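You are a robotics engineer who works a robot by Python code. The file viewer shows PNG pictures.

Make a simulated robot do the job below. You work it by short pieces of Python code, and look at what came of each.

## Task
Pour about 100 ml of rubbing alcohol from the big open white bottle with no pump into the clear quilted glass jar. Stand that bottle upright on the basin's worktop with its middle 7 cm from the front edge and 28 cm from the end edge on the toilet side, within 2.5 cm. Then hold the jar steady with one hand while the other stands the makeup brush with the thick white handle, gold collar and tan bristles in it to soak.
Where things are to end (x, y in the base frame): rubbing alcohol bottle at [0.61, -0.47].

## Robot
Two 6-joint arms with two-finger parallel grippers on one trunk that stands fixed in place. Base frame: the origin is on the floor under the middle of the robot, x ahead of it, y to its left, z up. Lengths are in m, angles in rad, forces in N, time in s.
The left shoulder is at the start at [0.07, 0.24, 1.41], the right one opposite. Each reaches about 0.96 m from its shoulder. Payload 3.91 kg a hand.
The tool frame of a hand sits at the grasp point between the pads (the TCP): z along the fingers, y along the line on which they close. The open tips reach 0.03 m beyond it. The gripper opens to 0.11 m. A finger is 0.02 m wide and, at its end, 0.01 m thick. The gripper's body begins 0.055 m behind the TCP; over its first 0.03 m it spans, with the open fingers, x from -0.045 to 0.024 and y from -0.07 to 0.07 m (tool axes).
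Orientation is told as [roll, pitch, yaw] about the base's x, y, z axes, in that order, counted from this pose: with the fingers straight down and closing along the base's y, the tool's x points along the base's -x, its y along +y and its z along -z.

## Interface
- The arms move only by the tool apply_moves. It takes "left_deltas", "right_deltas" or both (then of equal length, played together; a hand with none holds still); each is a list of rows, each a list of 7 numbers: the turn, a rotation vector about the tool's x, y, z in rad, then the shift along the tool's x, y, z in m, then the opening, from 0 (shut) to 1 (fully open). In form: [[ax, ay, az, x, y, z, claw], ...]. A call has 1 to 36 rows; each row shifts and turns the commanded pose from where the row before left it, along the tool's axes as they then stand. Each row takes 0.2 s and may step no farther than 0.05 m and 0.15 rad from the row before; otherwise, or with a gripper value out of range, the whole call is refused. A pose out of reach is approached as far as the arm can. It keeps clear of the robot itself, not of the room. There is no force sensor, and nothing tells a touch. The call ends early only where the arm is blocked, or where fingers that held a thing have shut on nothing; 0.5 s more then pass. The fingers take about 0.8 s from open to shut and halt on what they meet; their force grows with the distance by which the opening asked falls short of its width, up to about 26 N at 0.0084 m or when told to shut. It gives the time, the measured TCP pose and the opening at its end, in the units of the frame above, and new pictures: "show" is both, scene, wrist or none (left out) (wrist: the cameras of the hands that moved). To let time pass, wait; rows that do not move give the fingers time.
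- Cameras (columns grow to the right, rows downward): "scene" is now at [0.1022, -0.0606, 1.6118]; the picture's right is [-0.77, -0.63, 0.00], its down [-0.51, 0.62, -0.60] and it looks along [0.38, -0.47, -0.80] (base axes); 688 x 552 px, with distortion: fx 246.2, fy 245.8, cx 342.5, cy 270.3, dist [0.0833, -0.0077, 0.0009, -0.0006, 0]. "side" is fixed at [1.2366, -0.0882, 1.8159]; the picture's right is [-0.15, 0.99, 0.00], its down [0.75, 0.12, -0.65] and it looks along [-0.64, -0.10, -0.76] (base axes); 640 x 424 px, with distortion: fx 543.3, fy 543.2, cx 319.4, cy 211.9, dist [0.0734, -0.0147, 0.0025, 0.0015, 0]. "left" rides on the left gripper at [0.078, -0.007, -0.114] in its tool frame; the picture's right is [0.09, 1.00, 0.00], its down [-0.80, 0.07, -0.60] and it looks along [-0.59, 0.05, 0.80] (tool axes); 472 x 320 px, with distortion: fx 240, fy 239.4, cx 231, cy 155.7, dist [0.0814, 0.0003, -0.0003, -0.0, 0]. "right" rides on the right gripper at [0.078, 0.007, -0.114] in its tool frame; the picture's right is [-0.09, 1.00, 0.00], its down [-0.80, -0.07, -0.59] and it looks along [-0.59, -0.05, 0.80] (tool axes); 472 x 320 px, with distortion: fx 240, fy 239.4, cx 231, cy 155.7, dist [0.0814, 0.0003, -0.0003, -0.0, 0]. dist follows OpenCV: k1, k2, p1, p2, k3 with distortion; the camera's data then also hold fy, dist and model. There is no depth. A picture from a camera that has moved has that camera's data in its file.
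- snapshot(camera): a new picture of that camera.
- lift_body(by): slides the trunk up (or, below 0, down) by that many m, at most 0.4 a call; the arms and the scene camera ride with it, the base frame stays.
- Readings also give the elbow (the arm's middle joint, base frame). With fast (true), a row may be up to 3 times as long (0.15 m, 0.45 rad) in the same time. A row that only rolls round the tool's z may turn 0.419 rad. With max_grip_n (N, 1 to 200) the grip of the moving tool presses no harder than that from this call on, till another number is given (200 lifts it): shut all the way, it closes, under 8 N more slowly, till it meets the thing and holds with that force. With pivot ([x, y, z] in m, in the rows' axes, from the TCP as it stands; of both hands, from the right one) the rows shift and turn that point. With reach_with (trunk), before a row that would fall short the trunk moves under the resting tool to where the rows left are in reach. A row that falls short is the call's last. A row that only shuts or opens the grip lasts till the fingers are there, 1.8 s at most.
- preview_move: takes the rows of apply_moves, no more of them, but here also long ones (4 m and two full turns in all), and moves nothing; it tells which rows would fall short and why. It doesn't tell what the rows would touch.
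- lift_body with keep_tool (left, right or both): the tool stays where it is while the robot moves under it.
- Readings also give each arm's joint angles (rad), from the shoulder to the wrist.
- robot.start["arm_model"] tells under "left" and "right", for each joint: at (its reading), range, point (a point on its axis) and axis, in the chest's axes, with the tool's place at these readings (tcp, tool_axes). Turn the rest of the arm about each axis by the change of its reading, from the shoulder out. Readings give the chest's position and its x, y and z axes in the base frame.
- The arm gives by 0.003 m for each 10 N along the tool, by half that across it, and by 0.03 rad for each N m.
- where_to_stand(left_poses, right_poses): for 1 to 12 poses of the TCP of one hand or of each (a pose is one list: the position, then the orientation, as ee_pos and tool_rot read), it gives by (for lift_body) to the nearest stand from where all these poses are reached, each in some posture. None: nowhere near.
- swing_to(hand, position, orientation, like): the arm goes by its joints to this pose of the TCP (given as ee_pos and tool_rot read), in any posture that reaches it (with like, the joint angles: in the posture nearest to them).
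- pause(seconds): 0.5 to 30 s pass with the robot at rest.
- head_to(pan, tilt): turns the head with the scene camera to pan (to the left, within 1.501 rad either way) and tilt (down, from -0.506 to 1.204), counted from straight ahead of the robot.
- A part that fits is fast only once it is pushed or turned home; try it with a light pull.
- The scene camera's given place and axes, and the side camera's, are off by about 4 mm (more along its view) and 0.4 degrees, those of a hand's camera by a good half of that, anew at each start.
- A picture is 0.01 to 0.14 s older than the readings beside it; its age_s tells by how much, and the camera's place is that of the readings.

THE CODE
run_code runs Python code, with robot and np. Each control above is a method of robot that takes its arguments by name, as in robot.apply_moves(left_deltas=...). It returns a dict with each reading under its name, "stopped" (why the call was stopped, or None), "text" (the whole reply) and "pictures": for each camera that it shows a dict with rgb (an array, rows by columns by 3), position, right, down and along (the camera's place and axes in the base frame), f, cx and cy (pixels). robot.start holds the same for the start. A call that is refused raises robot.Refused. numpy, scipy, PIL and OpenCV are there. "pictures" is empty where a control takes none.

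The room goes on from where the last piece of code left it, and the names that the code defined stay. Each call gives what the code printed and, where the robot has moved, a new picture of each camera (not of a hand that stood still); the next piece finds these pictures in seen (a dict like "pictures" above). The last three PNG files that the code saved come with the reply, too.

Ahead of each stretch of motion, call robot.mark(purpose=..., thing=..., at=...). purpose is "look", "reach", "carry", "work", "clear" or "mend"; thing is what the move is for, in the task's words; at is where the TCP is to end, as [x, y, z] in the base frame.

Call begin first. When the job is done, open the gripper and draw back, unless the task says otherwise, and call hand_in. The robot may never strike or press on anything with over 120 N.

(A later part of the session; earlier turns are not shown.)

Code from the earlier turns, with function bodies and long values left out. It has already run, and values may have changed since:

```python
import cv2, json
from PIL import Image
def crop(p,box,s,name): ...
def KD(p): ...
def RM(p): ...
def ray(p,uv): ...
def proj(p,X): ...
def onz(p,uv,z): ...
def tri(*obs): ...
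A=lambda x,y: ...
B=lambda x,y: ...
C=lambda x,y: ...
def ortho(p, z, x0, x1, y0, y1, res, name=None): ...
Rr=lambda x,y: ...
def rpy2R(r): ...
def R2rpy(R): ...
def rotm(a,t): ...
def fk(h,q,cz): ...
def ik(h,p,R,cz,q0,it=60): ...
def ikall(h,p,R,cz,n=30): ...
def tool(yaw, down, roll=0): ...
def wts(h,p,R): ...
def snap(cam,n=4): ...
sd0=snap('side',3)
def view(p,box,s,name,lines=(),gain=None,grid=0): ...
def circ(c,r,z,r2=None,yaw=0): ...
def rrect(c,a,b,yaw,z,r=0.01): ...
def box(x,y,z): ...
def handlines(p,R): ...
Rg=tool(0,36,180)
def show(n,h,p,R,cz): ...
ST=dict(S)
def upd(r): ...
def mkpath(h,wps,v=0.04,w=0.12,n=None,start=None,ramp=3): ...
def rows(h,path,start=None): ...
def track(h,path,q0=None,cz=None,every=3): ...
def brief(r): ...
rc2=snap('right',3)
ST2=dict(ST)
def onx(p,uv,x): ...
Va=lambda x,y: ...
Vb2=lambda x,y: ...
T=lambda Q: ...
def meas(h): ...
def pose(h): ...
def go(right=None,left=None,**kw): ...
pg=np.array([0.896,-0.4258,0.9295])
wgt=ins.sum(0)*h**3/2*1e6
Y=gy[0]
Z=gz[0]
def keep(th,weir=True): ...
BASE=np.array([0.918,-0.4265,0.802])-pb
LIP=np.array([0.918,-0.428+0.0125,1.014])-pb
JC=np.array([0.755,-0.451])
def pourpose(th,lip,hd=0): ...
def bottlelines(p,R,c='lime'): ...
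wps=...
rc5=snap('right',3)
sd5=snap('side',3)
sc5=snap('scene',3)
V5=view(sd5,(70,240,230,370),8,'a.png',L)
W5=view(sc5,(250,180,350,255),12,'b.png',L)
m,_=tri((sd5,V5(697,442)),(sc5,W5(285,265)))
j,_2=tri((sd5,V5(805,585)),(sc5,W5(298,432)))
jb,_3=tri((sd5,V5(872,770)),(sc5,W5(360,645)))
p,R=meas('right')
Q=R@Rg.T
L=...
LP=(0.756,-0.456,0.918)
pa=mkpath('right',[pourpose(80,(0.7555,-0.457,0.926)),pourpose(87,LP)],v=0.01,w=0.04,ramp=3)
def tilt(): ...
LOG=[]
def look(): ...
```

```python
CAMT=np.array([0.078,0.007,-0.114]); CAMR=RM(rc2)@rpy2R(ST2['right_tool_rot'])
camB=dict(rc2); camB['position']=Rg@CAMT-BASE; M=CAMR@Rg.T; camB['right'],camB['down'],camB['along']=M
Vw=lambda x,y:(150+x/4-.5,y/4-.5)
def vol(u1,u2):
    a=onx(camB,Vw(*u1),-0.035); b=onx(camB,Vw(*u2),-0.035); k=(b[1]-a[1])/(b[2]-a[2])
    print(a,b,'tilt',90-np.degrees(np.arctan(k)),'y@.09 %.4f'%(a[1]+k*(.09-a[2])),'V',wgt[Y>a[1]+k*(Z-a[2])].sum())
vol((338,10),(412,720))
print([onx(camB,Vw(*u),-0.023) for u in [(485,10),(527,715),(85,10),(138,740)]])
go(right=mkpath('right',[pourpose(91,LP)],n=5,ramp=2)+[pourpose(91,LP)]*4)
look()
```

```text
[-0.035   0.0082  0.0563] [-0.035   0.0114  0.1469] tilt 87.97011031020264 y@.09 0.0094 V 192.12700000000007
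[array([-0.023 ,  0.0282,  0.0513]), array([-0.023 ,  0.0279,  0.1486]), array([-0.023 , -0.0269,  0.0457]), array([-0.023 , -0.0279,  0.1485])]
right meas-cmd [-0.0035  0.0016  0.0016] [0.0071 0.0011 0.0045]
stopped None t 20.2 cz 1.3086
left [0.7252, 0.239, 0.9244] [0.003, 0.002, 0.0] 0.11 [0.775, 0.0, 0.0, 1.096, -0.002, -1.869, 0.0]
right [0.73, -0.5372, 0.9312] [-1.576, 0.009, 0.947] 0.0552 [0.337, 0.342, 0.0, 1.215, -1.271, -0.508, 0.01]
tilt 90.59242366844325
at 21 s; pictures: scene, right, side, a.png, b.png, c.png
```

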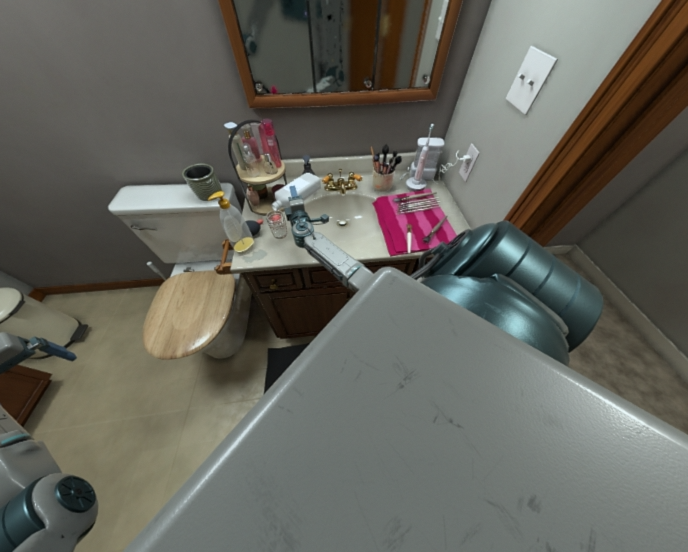

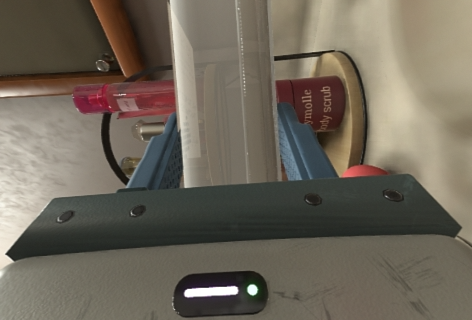

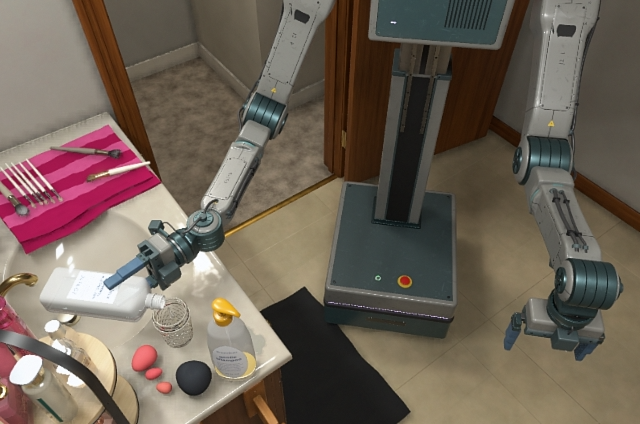

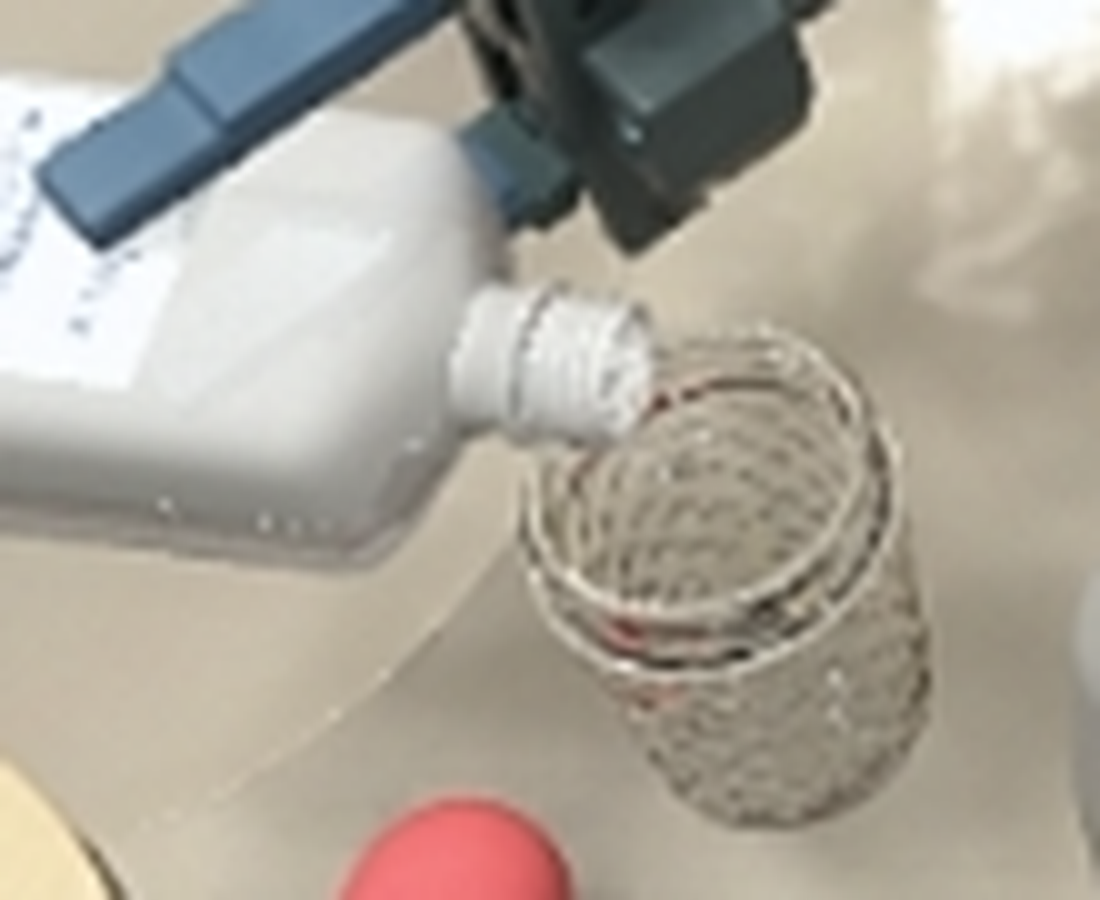

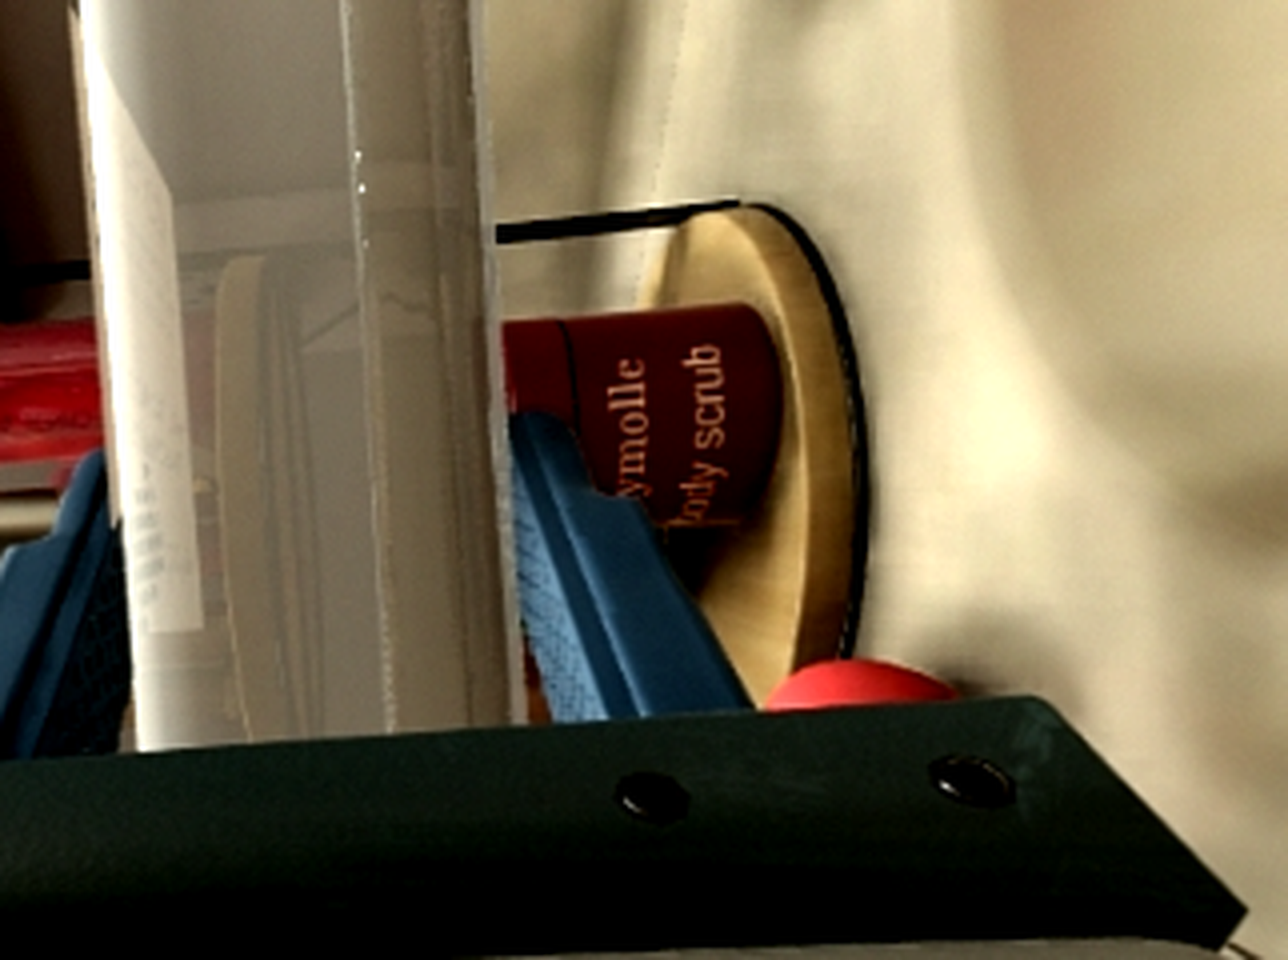

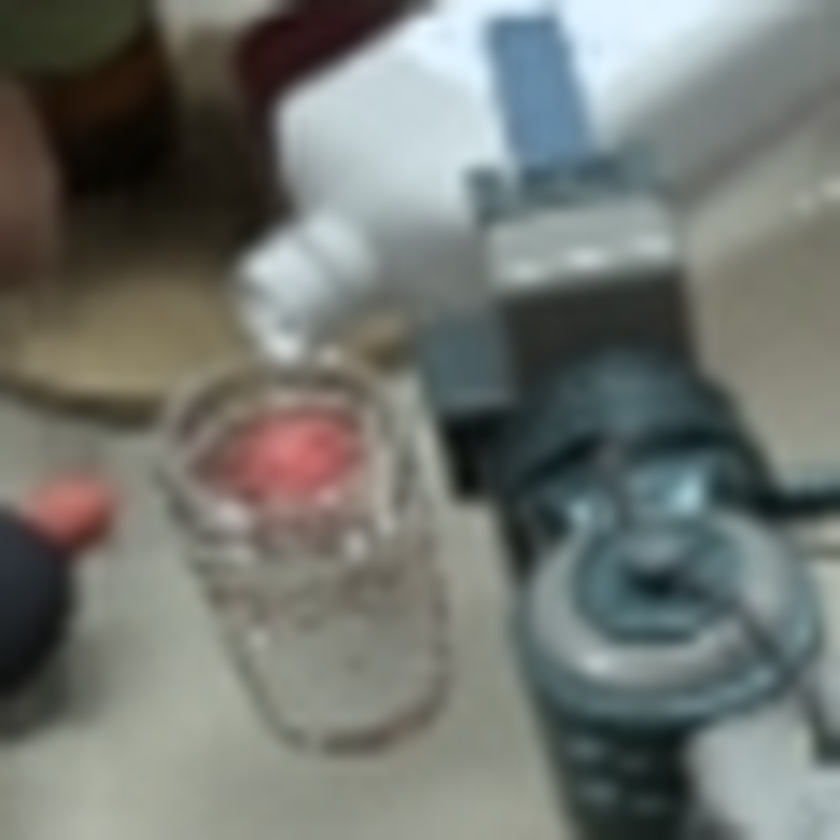

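```python
vol((347,10),(393,720))
def strip(rc):
    ys=np.arange(0.0,0.029,0.0001); zs=np.arange(0.056,0.146,0.0002)
    G=np.stack(np.meshgrid(zs,ys,indexing='ij'),-1); X=np.c_[np.full(G[...,0].size,-0.035),G[...,1].ravel(),G[...,0].ravel()]
    global UVS
    if 'UVS' not in globals(): UVS=proj(camB,X).reshape(G.shape).astype(np.float32)
    return cv2.remap(rc['rgb'],UVS[...,0],UVS[...,1],cv2.INTER_CUBIC)
r=upd(robot.pause(seconds=1.0)); print(r['t'])
look()
Image.fromarray(np.clip((np.hstack([strip(e['rc']) for e in LOG]).astype(float)-80)*3,0,255).astype(np.uint8)).save('c.png')
```

```text
[-0.035   0.0093  0.0565] [-0.035   0.0089  0.1468] tilt 90.24219985244991 y@.09 0.0092 V 194.96300000000002
24.3
tilt 90.59242366844325
at 25 s; pictures: scene, side, a.png, b.png, c.png
```

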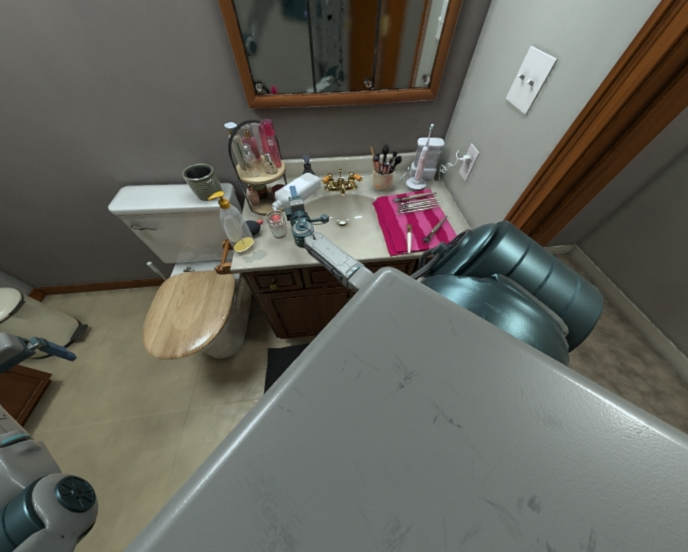

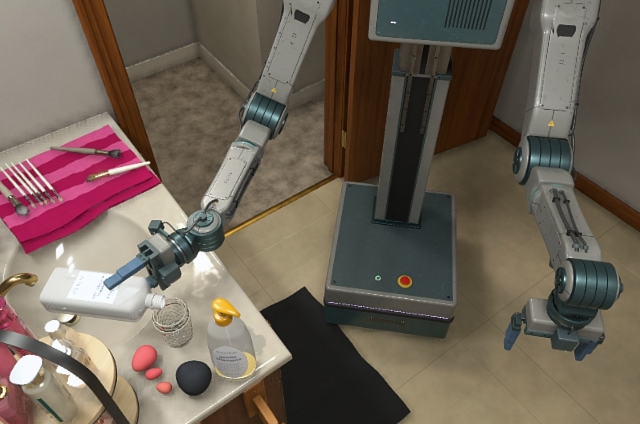

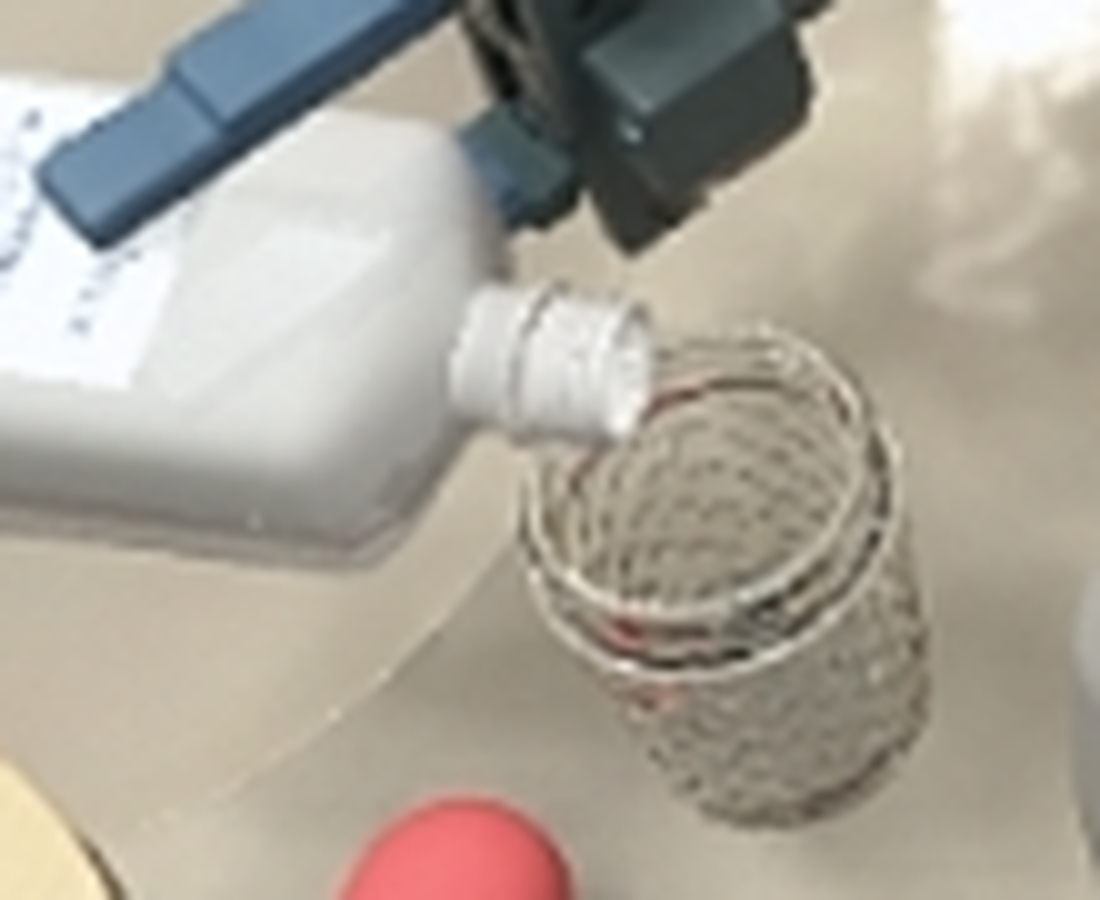

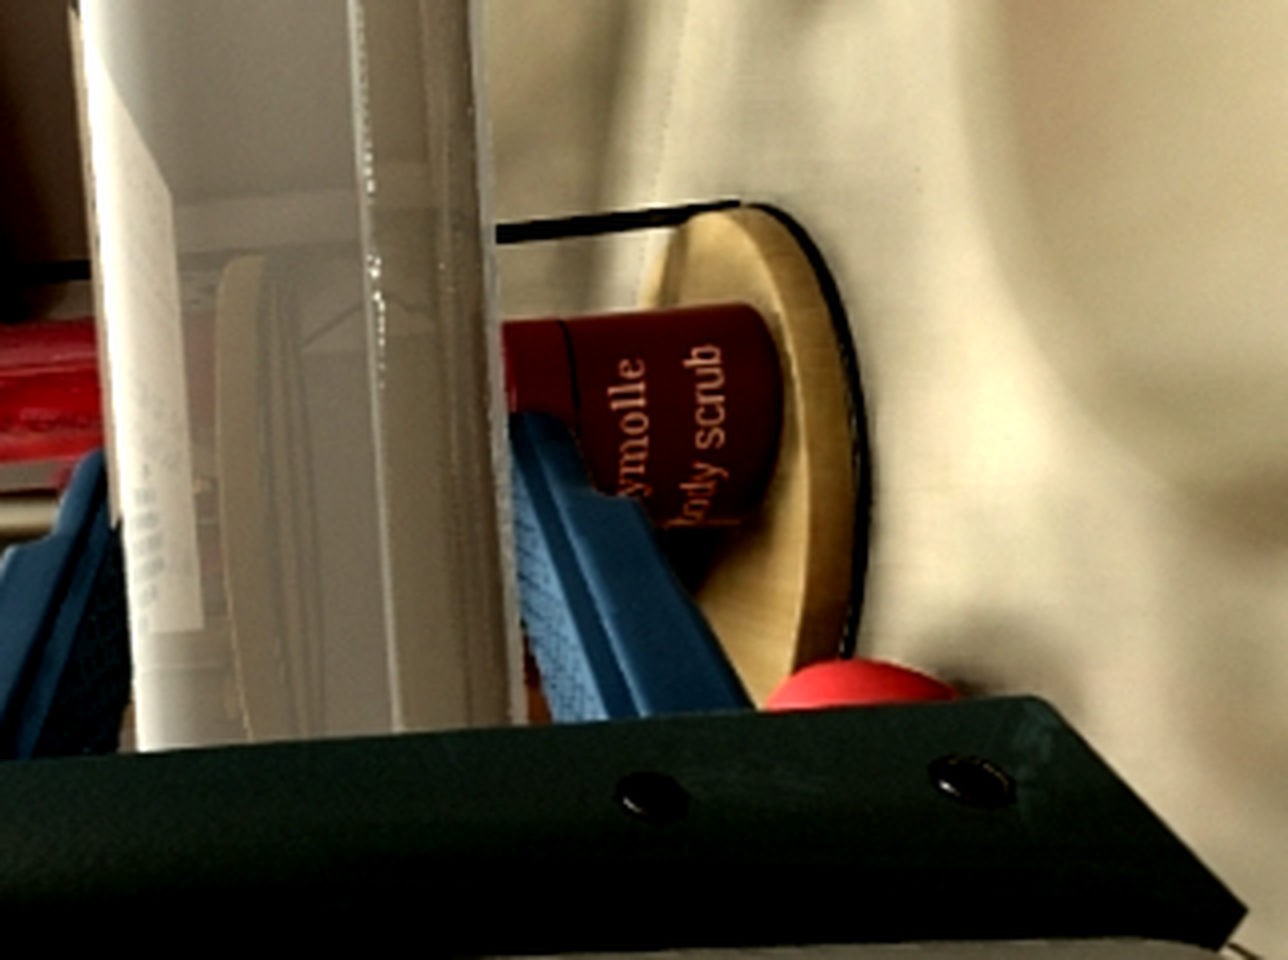

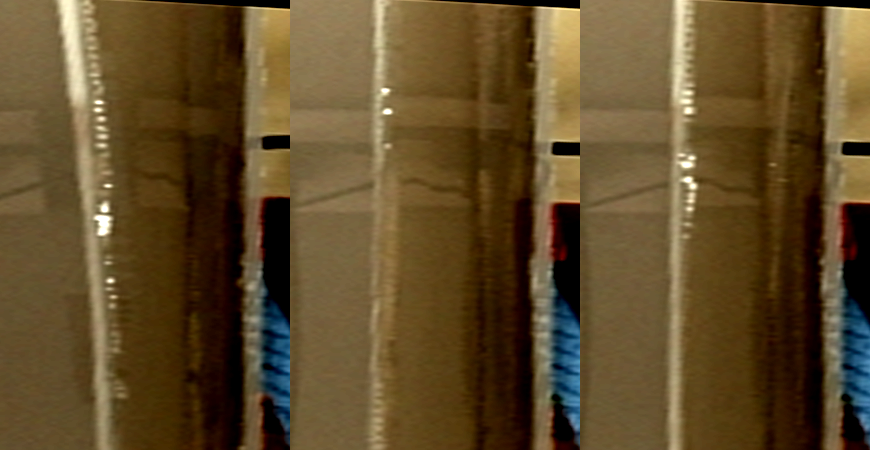

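```python
LP=(0.757,-0.458,0.917)
go(right=mkpath('right',[pourpose(94.5,LP)],n=10,ramp=1))
e=snap('side',1); view(e,(100,265,210,355),10,'d.png')
r=upd(robot.pause(seconds=2.5)); print(r['t'])
look()
def strips(es): Image.fromarray(np.clip((np.hstack([strip(e['rc']) for e in es]).astype(float)-80)*3,0,255).astype(np.uint8)).resize((int(290*len(es)*1.5),675)).save('c.png')
strips([LOG[0],LOG[2],LOG[3]]); view(e,(100,265,210,355),10,'d.png'); view(LOG[-1]['sd'],(100,265,210,355),10,'a.png')
```

```text
right meas-cmd [-0.0021 -0.0007  0.0017] [-0.001   0.0045  0.0028]
stopped None t 29.9 cz 1.3086
left [0.7252, 0.239, 0.9244] [0.003, 0.002, 0.0] 0.11 [0.775, 0.0, 0.0, 1.096, -0.002, -1.869, 0.0]
right [0.7324, -0.5406, 0.9354] [-1.614, 0.067, 0.944] 0.0552 [0.346, 0.342, 0.0, 1.196, -1.367, -0.503, 0.044]
33.0
tilt 94.6267912422815
at 34 s; pictures: scene, right, side, c.png, d.png, a.png
```

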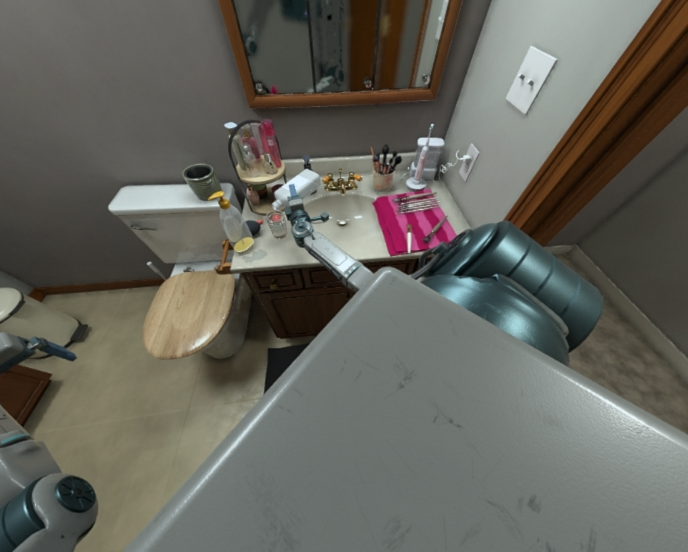

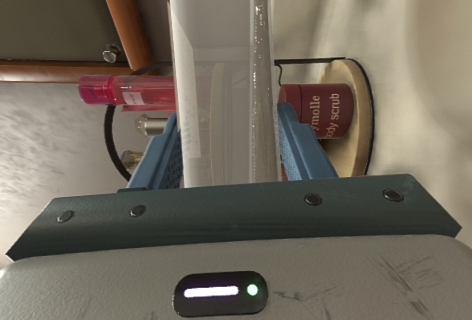

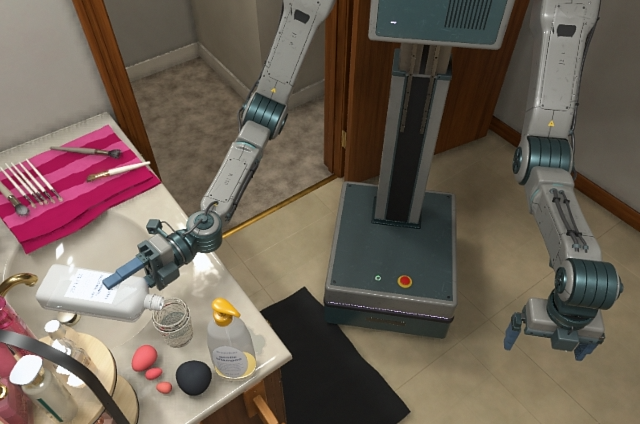

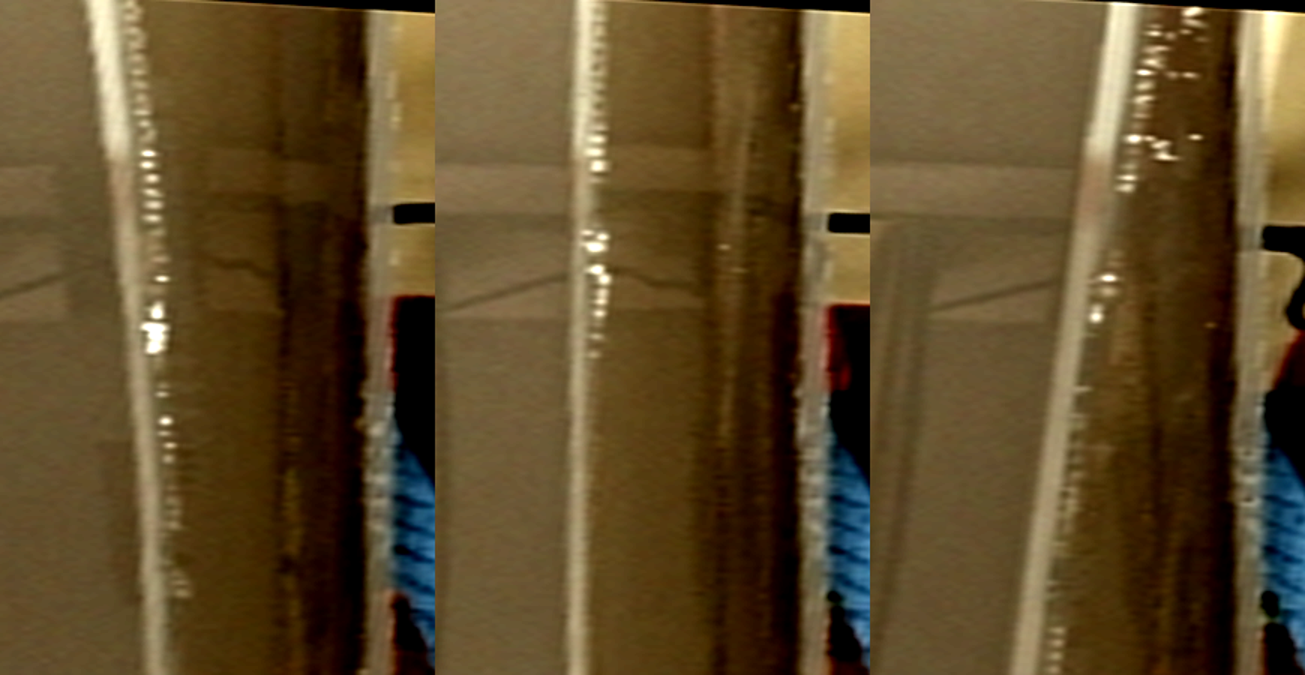

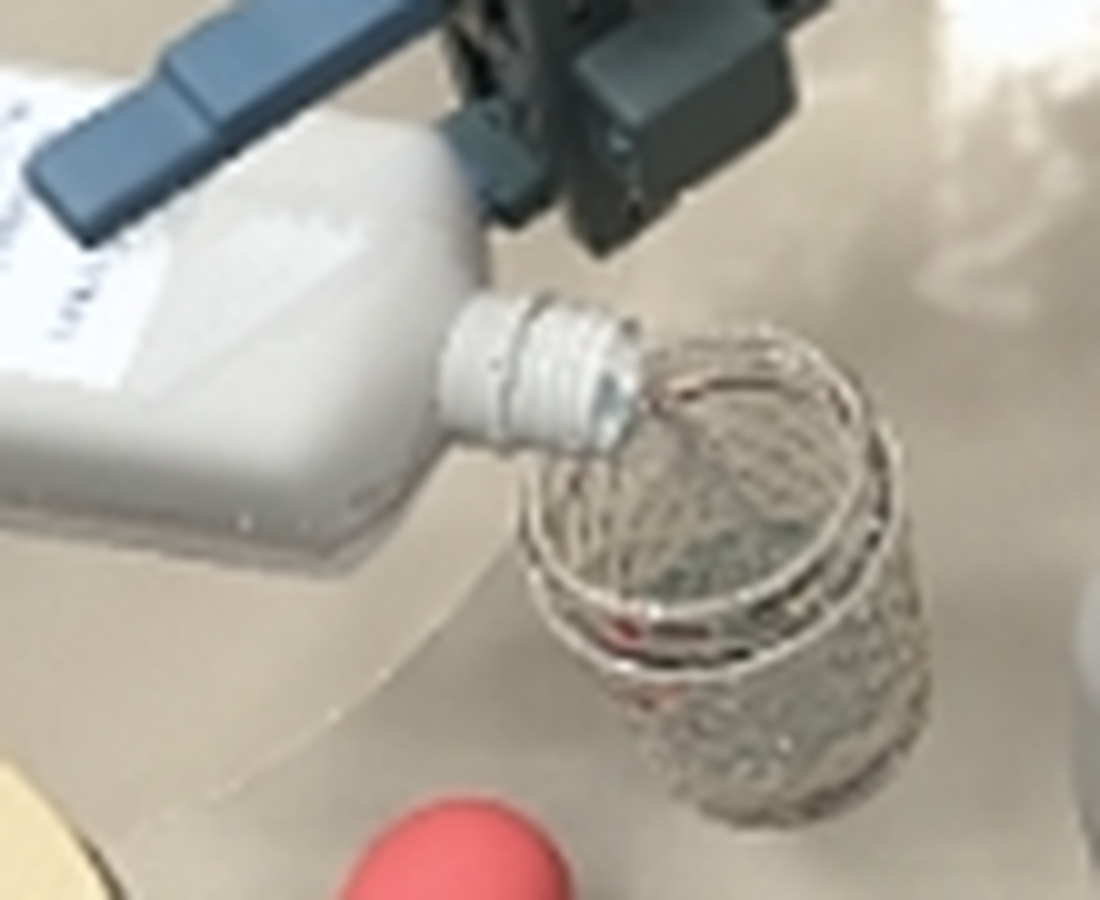

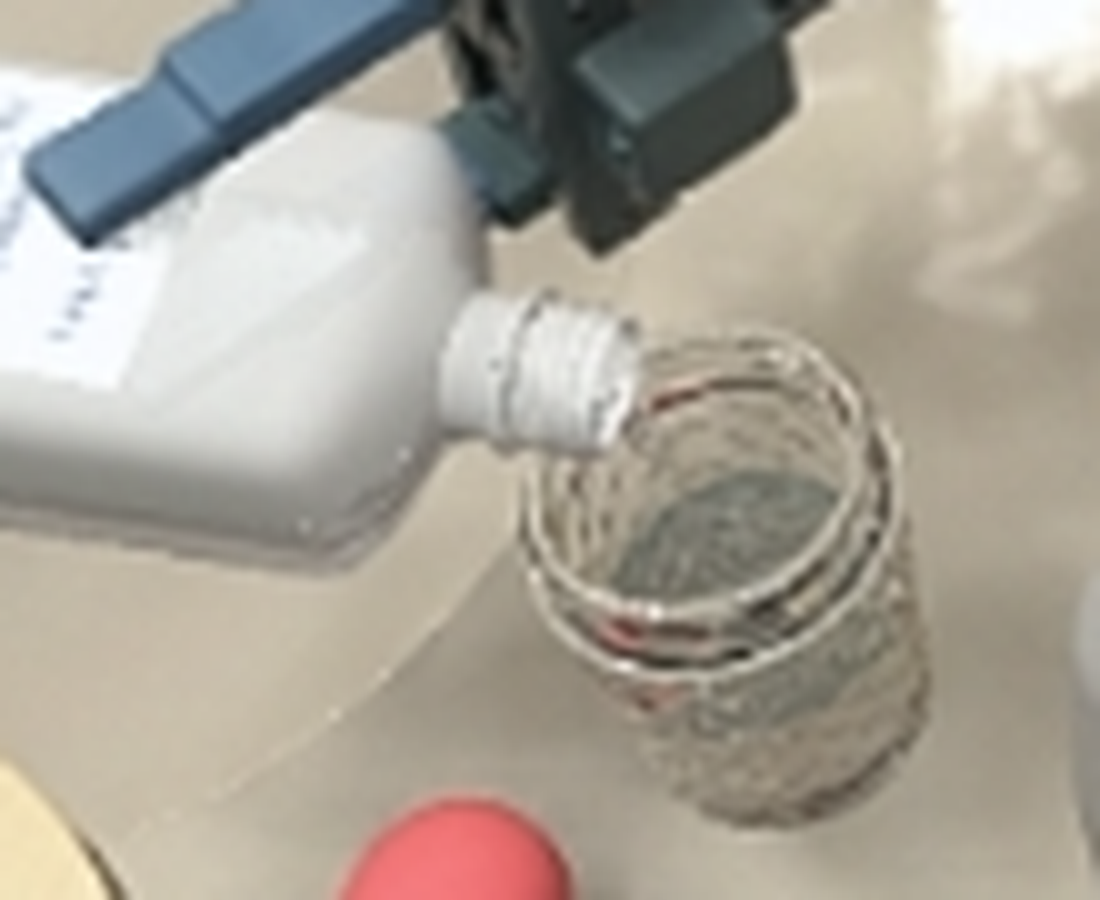

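```python
from scipy.optimize import least_squares
look(); e=LOG[-1]['sd']
Vj=lambda x,y:(100+x/10-.5,265+y/10-.5)
def fitc(p,uvs,z):
    X=np.array([onz(p,u,z)[:2] for u in uvs]); s=least_squares(lambda v:np.linalg.norm(X-v[:2],axis=1)-v[2],np.r_[X.mean(0),0.03]); return s.x
print('rim',fitc(e,[Vj(*u) for u in [(537,500),(572,578),(655,613),(740,595),(830,520),(862,430),(828,360),(760,333)]],0.896))
print('base',fitc(e,[Vj(*u) for u in [(700,810),(770,828),(850,808),(910,750),(932,680)]],0.805))
for z in (0.84,0.845,0.85,0.855): print(z,fitc(e,[Vj(*u) for u in [(760,472),(700,485),(650,525),(615,580),(700,728),(770,728),(840,692),(890,620),(830,485)]],z))
def vs(y0,y1): 
    k=(y1-y0)/0.09; return wgt[Y>y0+k*(Z-0.056)].sum()
print(vs(118/15000,168/15000),vs((591-435)/15000,(586-435)/15000),vs((1137-870)/15000,(1037-870)/15000))
strips([LOG[0],LOG[3],LOG[4]]); view(e,(140,285,205,355),14,'a.png',gain=(80,220)); view(LOG[-1]['sc'],(260,200,300,245),18,'b.png',gain=(60,200))
```

```text
tilt 94.6267912422815
rim [ 0.7495 -0.4555  0.0304]
base [ 0.7508 -0.4543  0.0275]
0.84 [ 0.7472 -0.4573  0.0288]
0.845 [ 0.7497 -0.4554  0.0287]
0.85 [ 0.7522 -0.4535  0.0285]
0.855 [ 0.7547 -0.4516  0.0284]
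195.24600000000004 181.38800000000003 121.21500000000002
at 36 s; pictures: c.png, a.png, b.png
```

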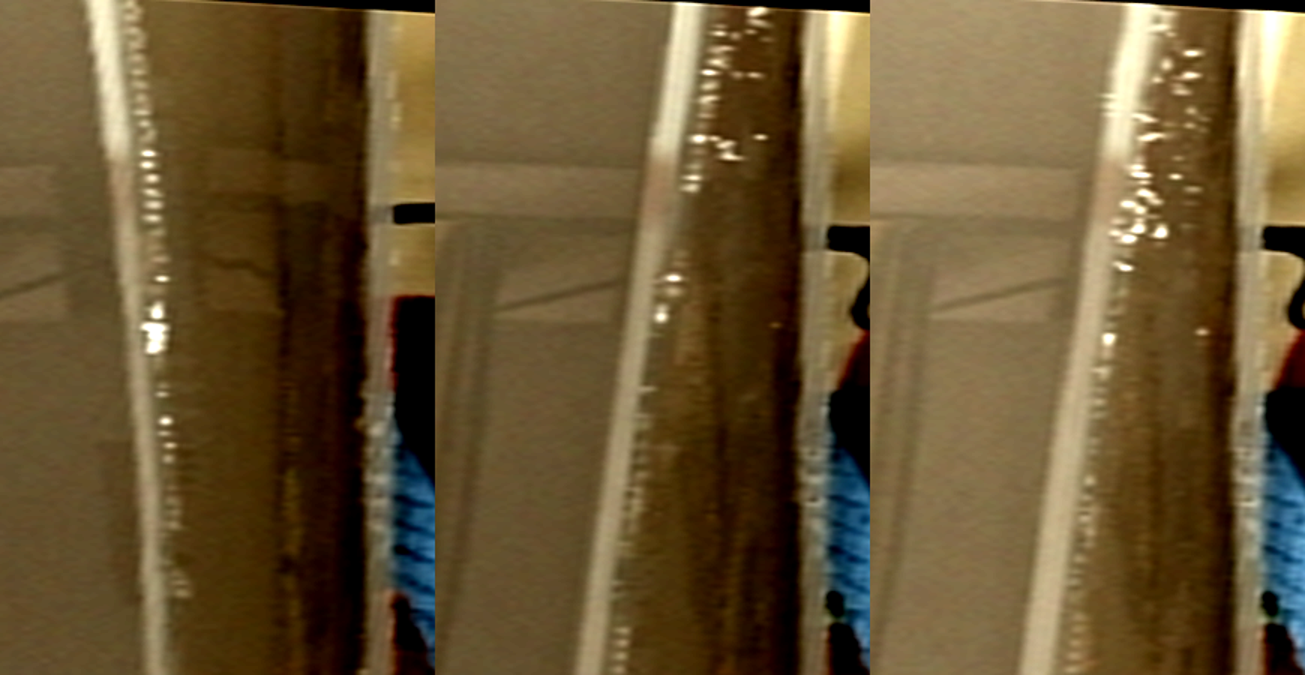

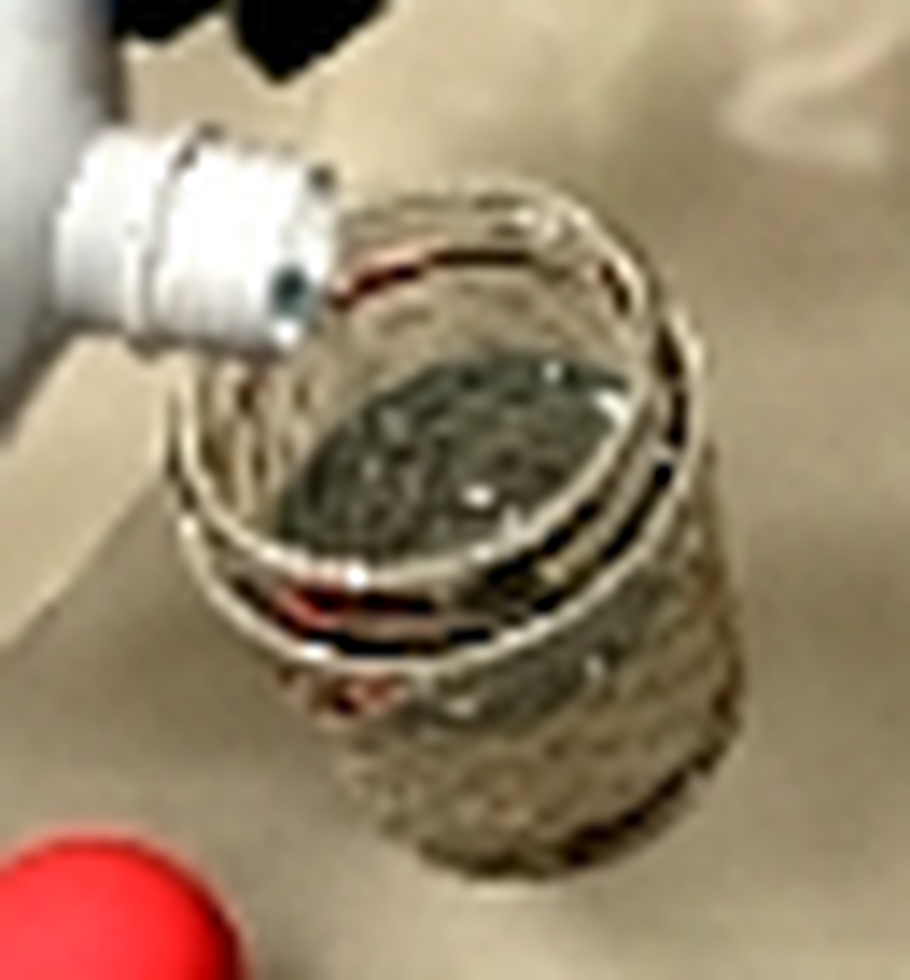

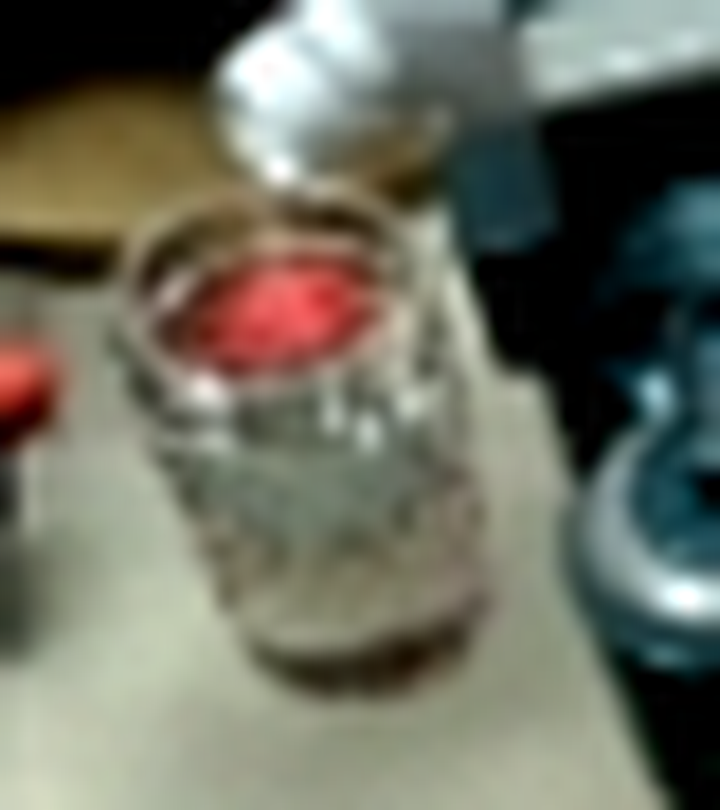

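```python
e5=dict(rc=snap('right',1))
go(right=mkpath('right',[pourpose(87,(0.757,-0.458,0.919))],n=4,ramp=2))
look(); e=LOG[-1]['sd']
strips([LOG[0],e5,LOG[-1]]); view(e,(140,285,205,355),14,'a.png',gain=(80,220)); view(LOG[-1]['sc'],(260,200,300,245),18,'b.png',gain=(60,200))
```

```text
right meas-cmd [-0.0027 -0.0001  0.0016] [-0.0018  0.005   0.0033]
stopped None t 40.2 cz 1.3086
left [0.7251, 0.2391, 0.9245] [0.003, 0.002, 0.0] 0.11 [0.775, 0.0, 0.0, 1.096, -0.002, -1.869, 0.0]
right [0.7318, -0.5415, 0.9264] [-1.537, -0.038, 0.945] 0.0551 [0.344, 0.349, 0.0, 1.211, -1.176, -0.504, -0.017]
tilt 87.10062127801596
at 41 s; pictures: scene, right, side, c.png, a.png, b.png
```

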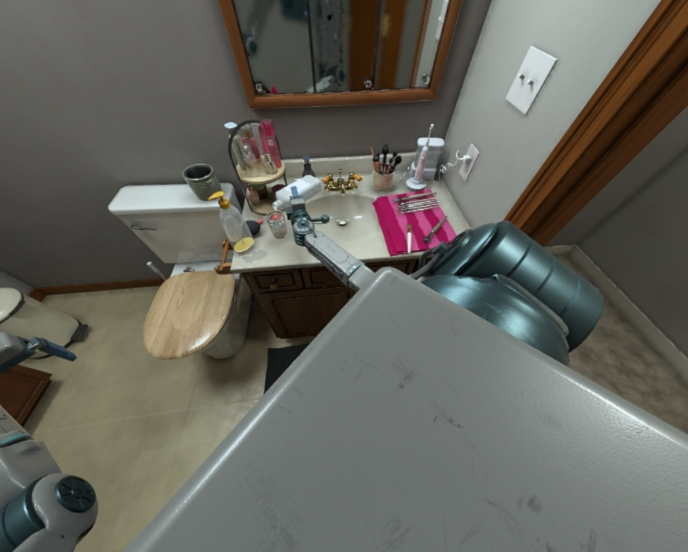

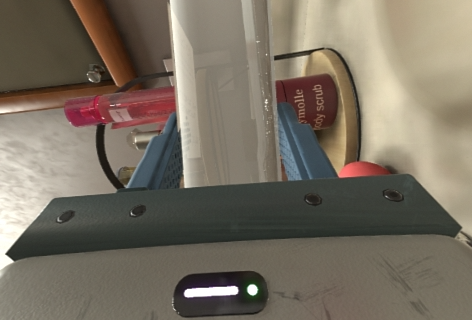

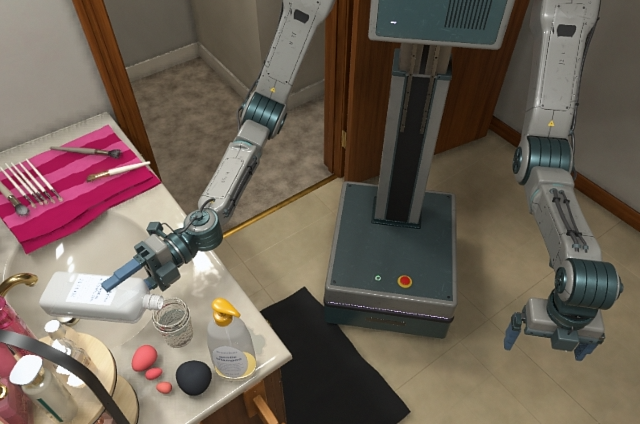

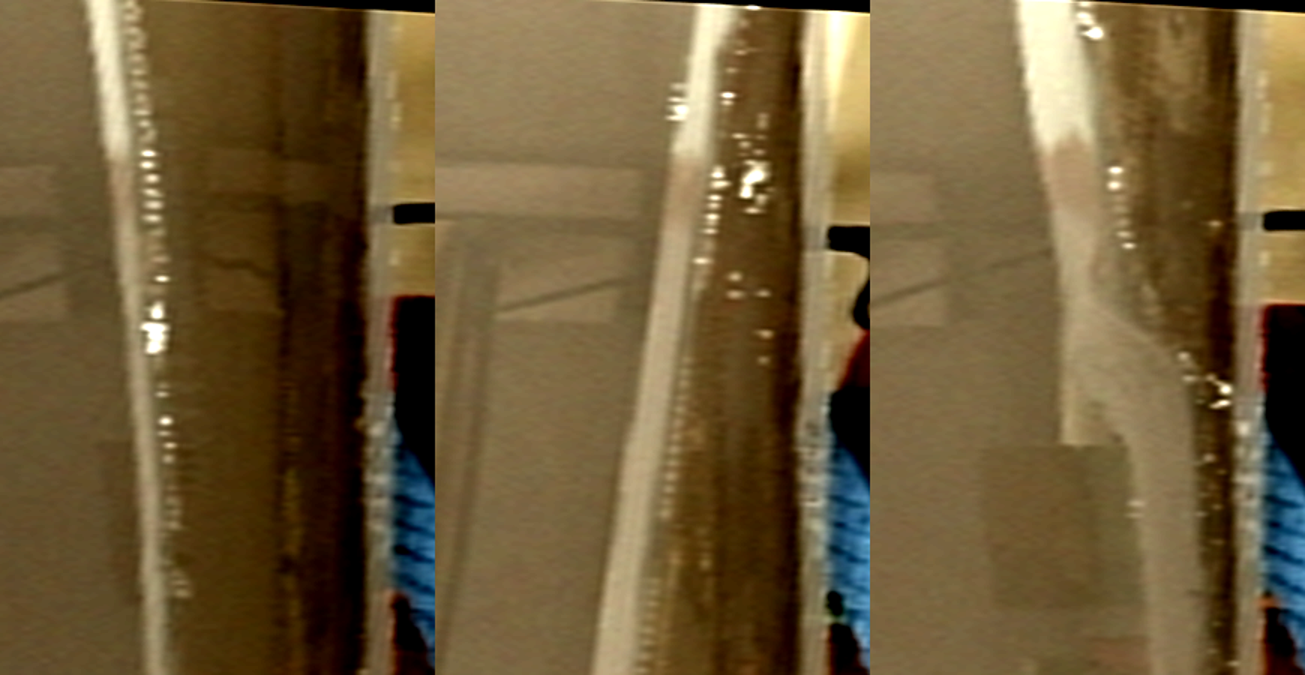

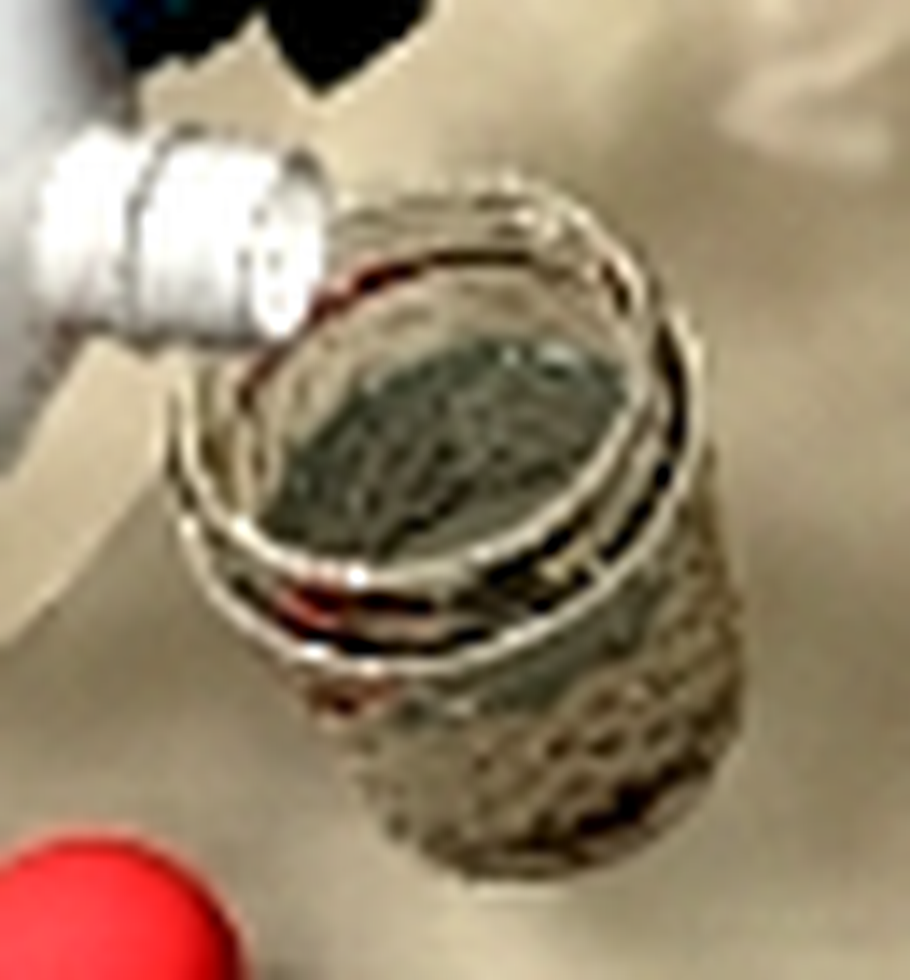

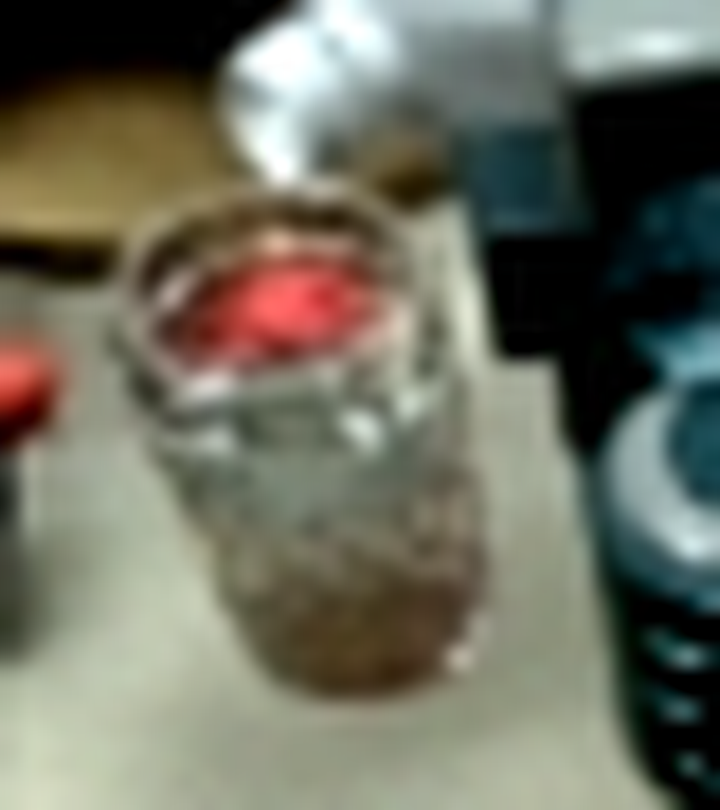

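```python
Vk=lambda x,y:(140+x/14-.5,285+y/14-.5)
for z in (0.85,0.853,0.856): print(z,fitc(e,[Vk(*u) for u in [(500,343),(420,357),(340,405),(280,490),(400,718),(490,712),(590,670),(660,590),(610,368)]],z))
print(vs(118/15000,168/15000)-vs((732-435)/15000,(632-435)/15000))
ed=np.array([-0.70,-0.712,0]); ed/=np.linalg.norm(ed); nn=np.array([0.712,-0.70,0]); nn/=np.linalg.norm(nn)
def bpose(th,hd,base):
    Rp=rotm([0,0,1],np.radians(hd))@rotm([-1,0,0],np.radians(th))
    return (np.array(base)-Rp@BASE,Rp@Rg,0.0)
TB=np.array([0.61,-0.47,0.802])+0.002*ed
wps=[pourpose(65,(0.745,-0.465,0.98),-3),bpose(30,-22,(0.655,-0.565,0.865)),bpose(0,-45,TB+[0,0,0.035]),bpose(0,-45,TB+[0,0,0.008])]
pa=mkpath('right',wps,v=0.022,w=0.10,ramp=3)
print(len(pa)); track('right',pa,every=4)
for p,R,g in pa[::2]:
    bl=bottlelines(p,R); b=bl[0][0]; print(p.round(3),'base min',b.min(0).round(3),'sh min z',bl[1][0][:,2].min().round(3), 'sh max y',bl[1][0][:,1].max().round(3))
print(robot.preview_move(right_deltas=rows('right',pa))['text'])
view(snap('side',1),(60,170,300,400),4,'a.png',bottlelines(*bpose(0,-45,TB)[:2])); view(sd0,(60,170,300,400),4,'b.png',bottlelines(*bpose(0,-45,TB)[:2]))
```

```text
0.85 [ 0.7477 -0.4577  0.0297]
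0.853 [ 0.7492 -0.4565  0.0296]
0.856 [ 0.7508 -0.4554  0.0295]
98.79600000000002
21
0 [ 0.734 -0.542  0.928] [ 0.36  0.35  0.    1.2  -1.14 -0.51 -0.03] el [ 0.22 -0.38  0.95] wr [ 0.58 -0.43  0.94] e0.0000 dq0.04
4 [ 0.718 -0.543  0.954] [ 0.34  0.4   0.    1.39 -0.55 -0.7  -0.25] el [ 0.21 -0.4   0.96] wr [ 0.57 -0.43  1.  ] e0.0000 dq0.12
8 [ 0.687 -0.521  0.971] [ 0.31  0.41  0.    1.57 -0.33 -1.   -0.11] el [ 0.2  -0.4   0.96] wr [ 0.55 -0.41  1.05] e0.0000 dq0.08
12 [ 0.648 -0.489  0.976] [ 0.28  0.38  0.    1.72 -0.3  -1.24  0.26] el [ 0.19 -0.39  0.95] wr [ 0.53 -0.38  1.08] e0.0000 dq0.12
16 [ 0.601 -0.46   0.971] [ 0.19  0.35  0.    1.87 -0.32 -1.38  0.71] el [ 0.16 -0.38  0.93] wr [ 0.49 -0.35  1.08] e0.0000 dq0.09
20 [ 0.593 -0.455  0.939] [ 0.15  0.32  0.    1.84 -0.35 -1.32  0.82] el [ 0.15 -0.37  0.93] wr [ 0.48 -0.35  1.05] e0.0000 dq0.02
[ 0.734 -0.542  0.928] base min [ 0.72  -0.673  0.89 ] sh min z 0.905 sh max y -0.504
[ 0.728 -0.543  0.942] base min [ 0.711 -0.676  0.884] sh min z 0.926 sh max y -0.502
[ 0.718 -0.543  0.954] base min [ 0.698 -0.674  0.875] sh min z 0.946 sh max y -0.5
[ 0.705 -0.536  0.963] base min [ 0.678 -0.663  0.867] sh min z 0.963 sh max y -0.492
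[ 0.687 -0.521  0.971] base min [ 0.653 -0.64   0.861] sh min z 0.978 sh max y -0.478
[ 0.668 -0.504  0.976] base min [ 0.627 -0.612  0.855] sh min z 0.99 sh max y -0.463
[ 0.648 -0.489  0.976] base min [ 0.606 -0.582  0.848] sh min z 0.998 sh max y -0.453
[ 0.623 -0.473  0.975] base min [ 0.586 -0.549  0.843] sh min z 1.004 sh max y -0.443
[ 0.601 -0.46   0.971] base min [ 0.573 -0.521  0.841] sh min z 1.005 sh max y -0.435
[ 0.593 -0.455  0.964] base min [ 0.569 -0.511  0.835] sh min z 1.0 sh max y -0.433
[ 0.593 -0.455  0.939] base min [ 0.569 -0.511  0.81 ] sh min z 0.975 sh max y -0.433
every row is in reach
at 43 s; pictures: scene, side, a.png, b.png
```

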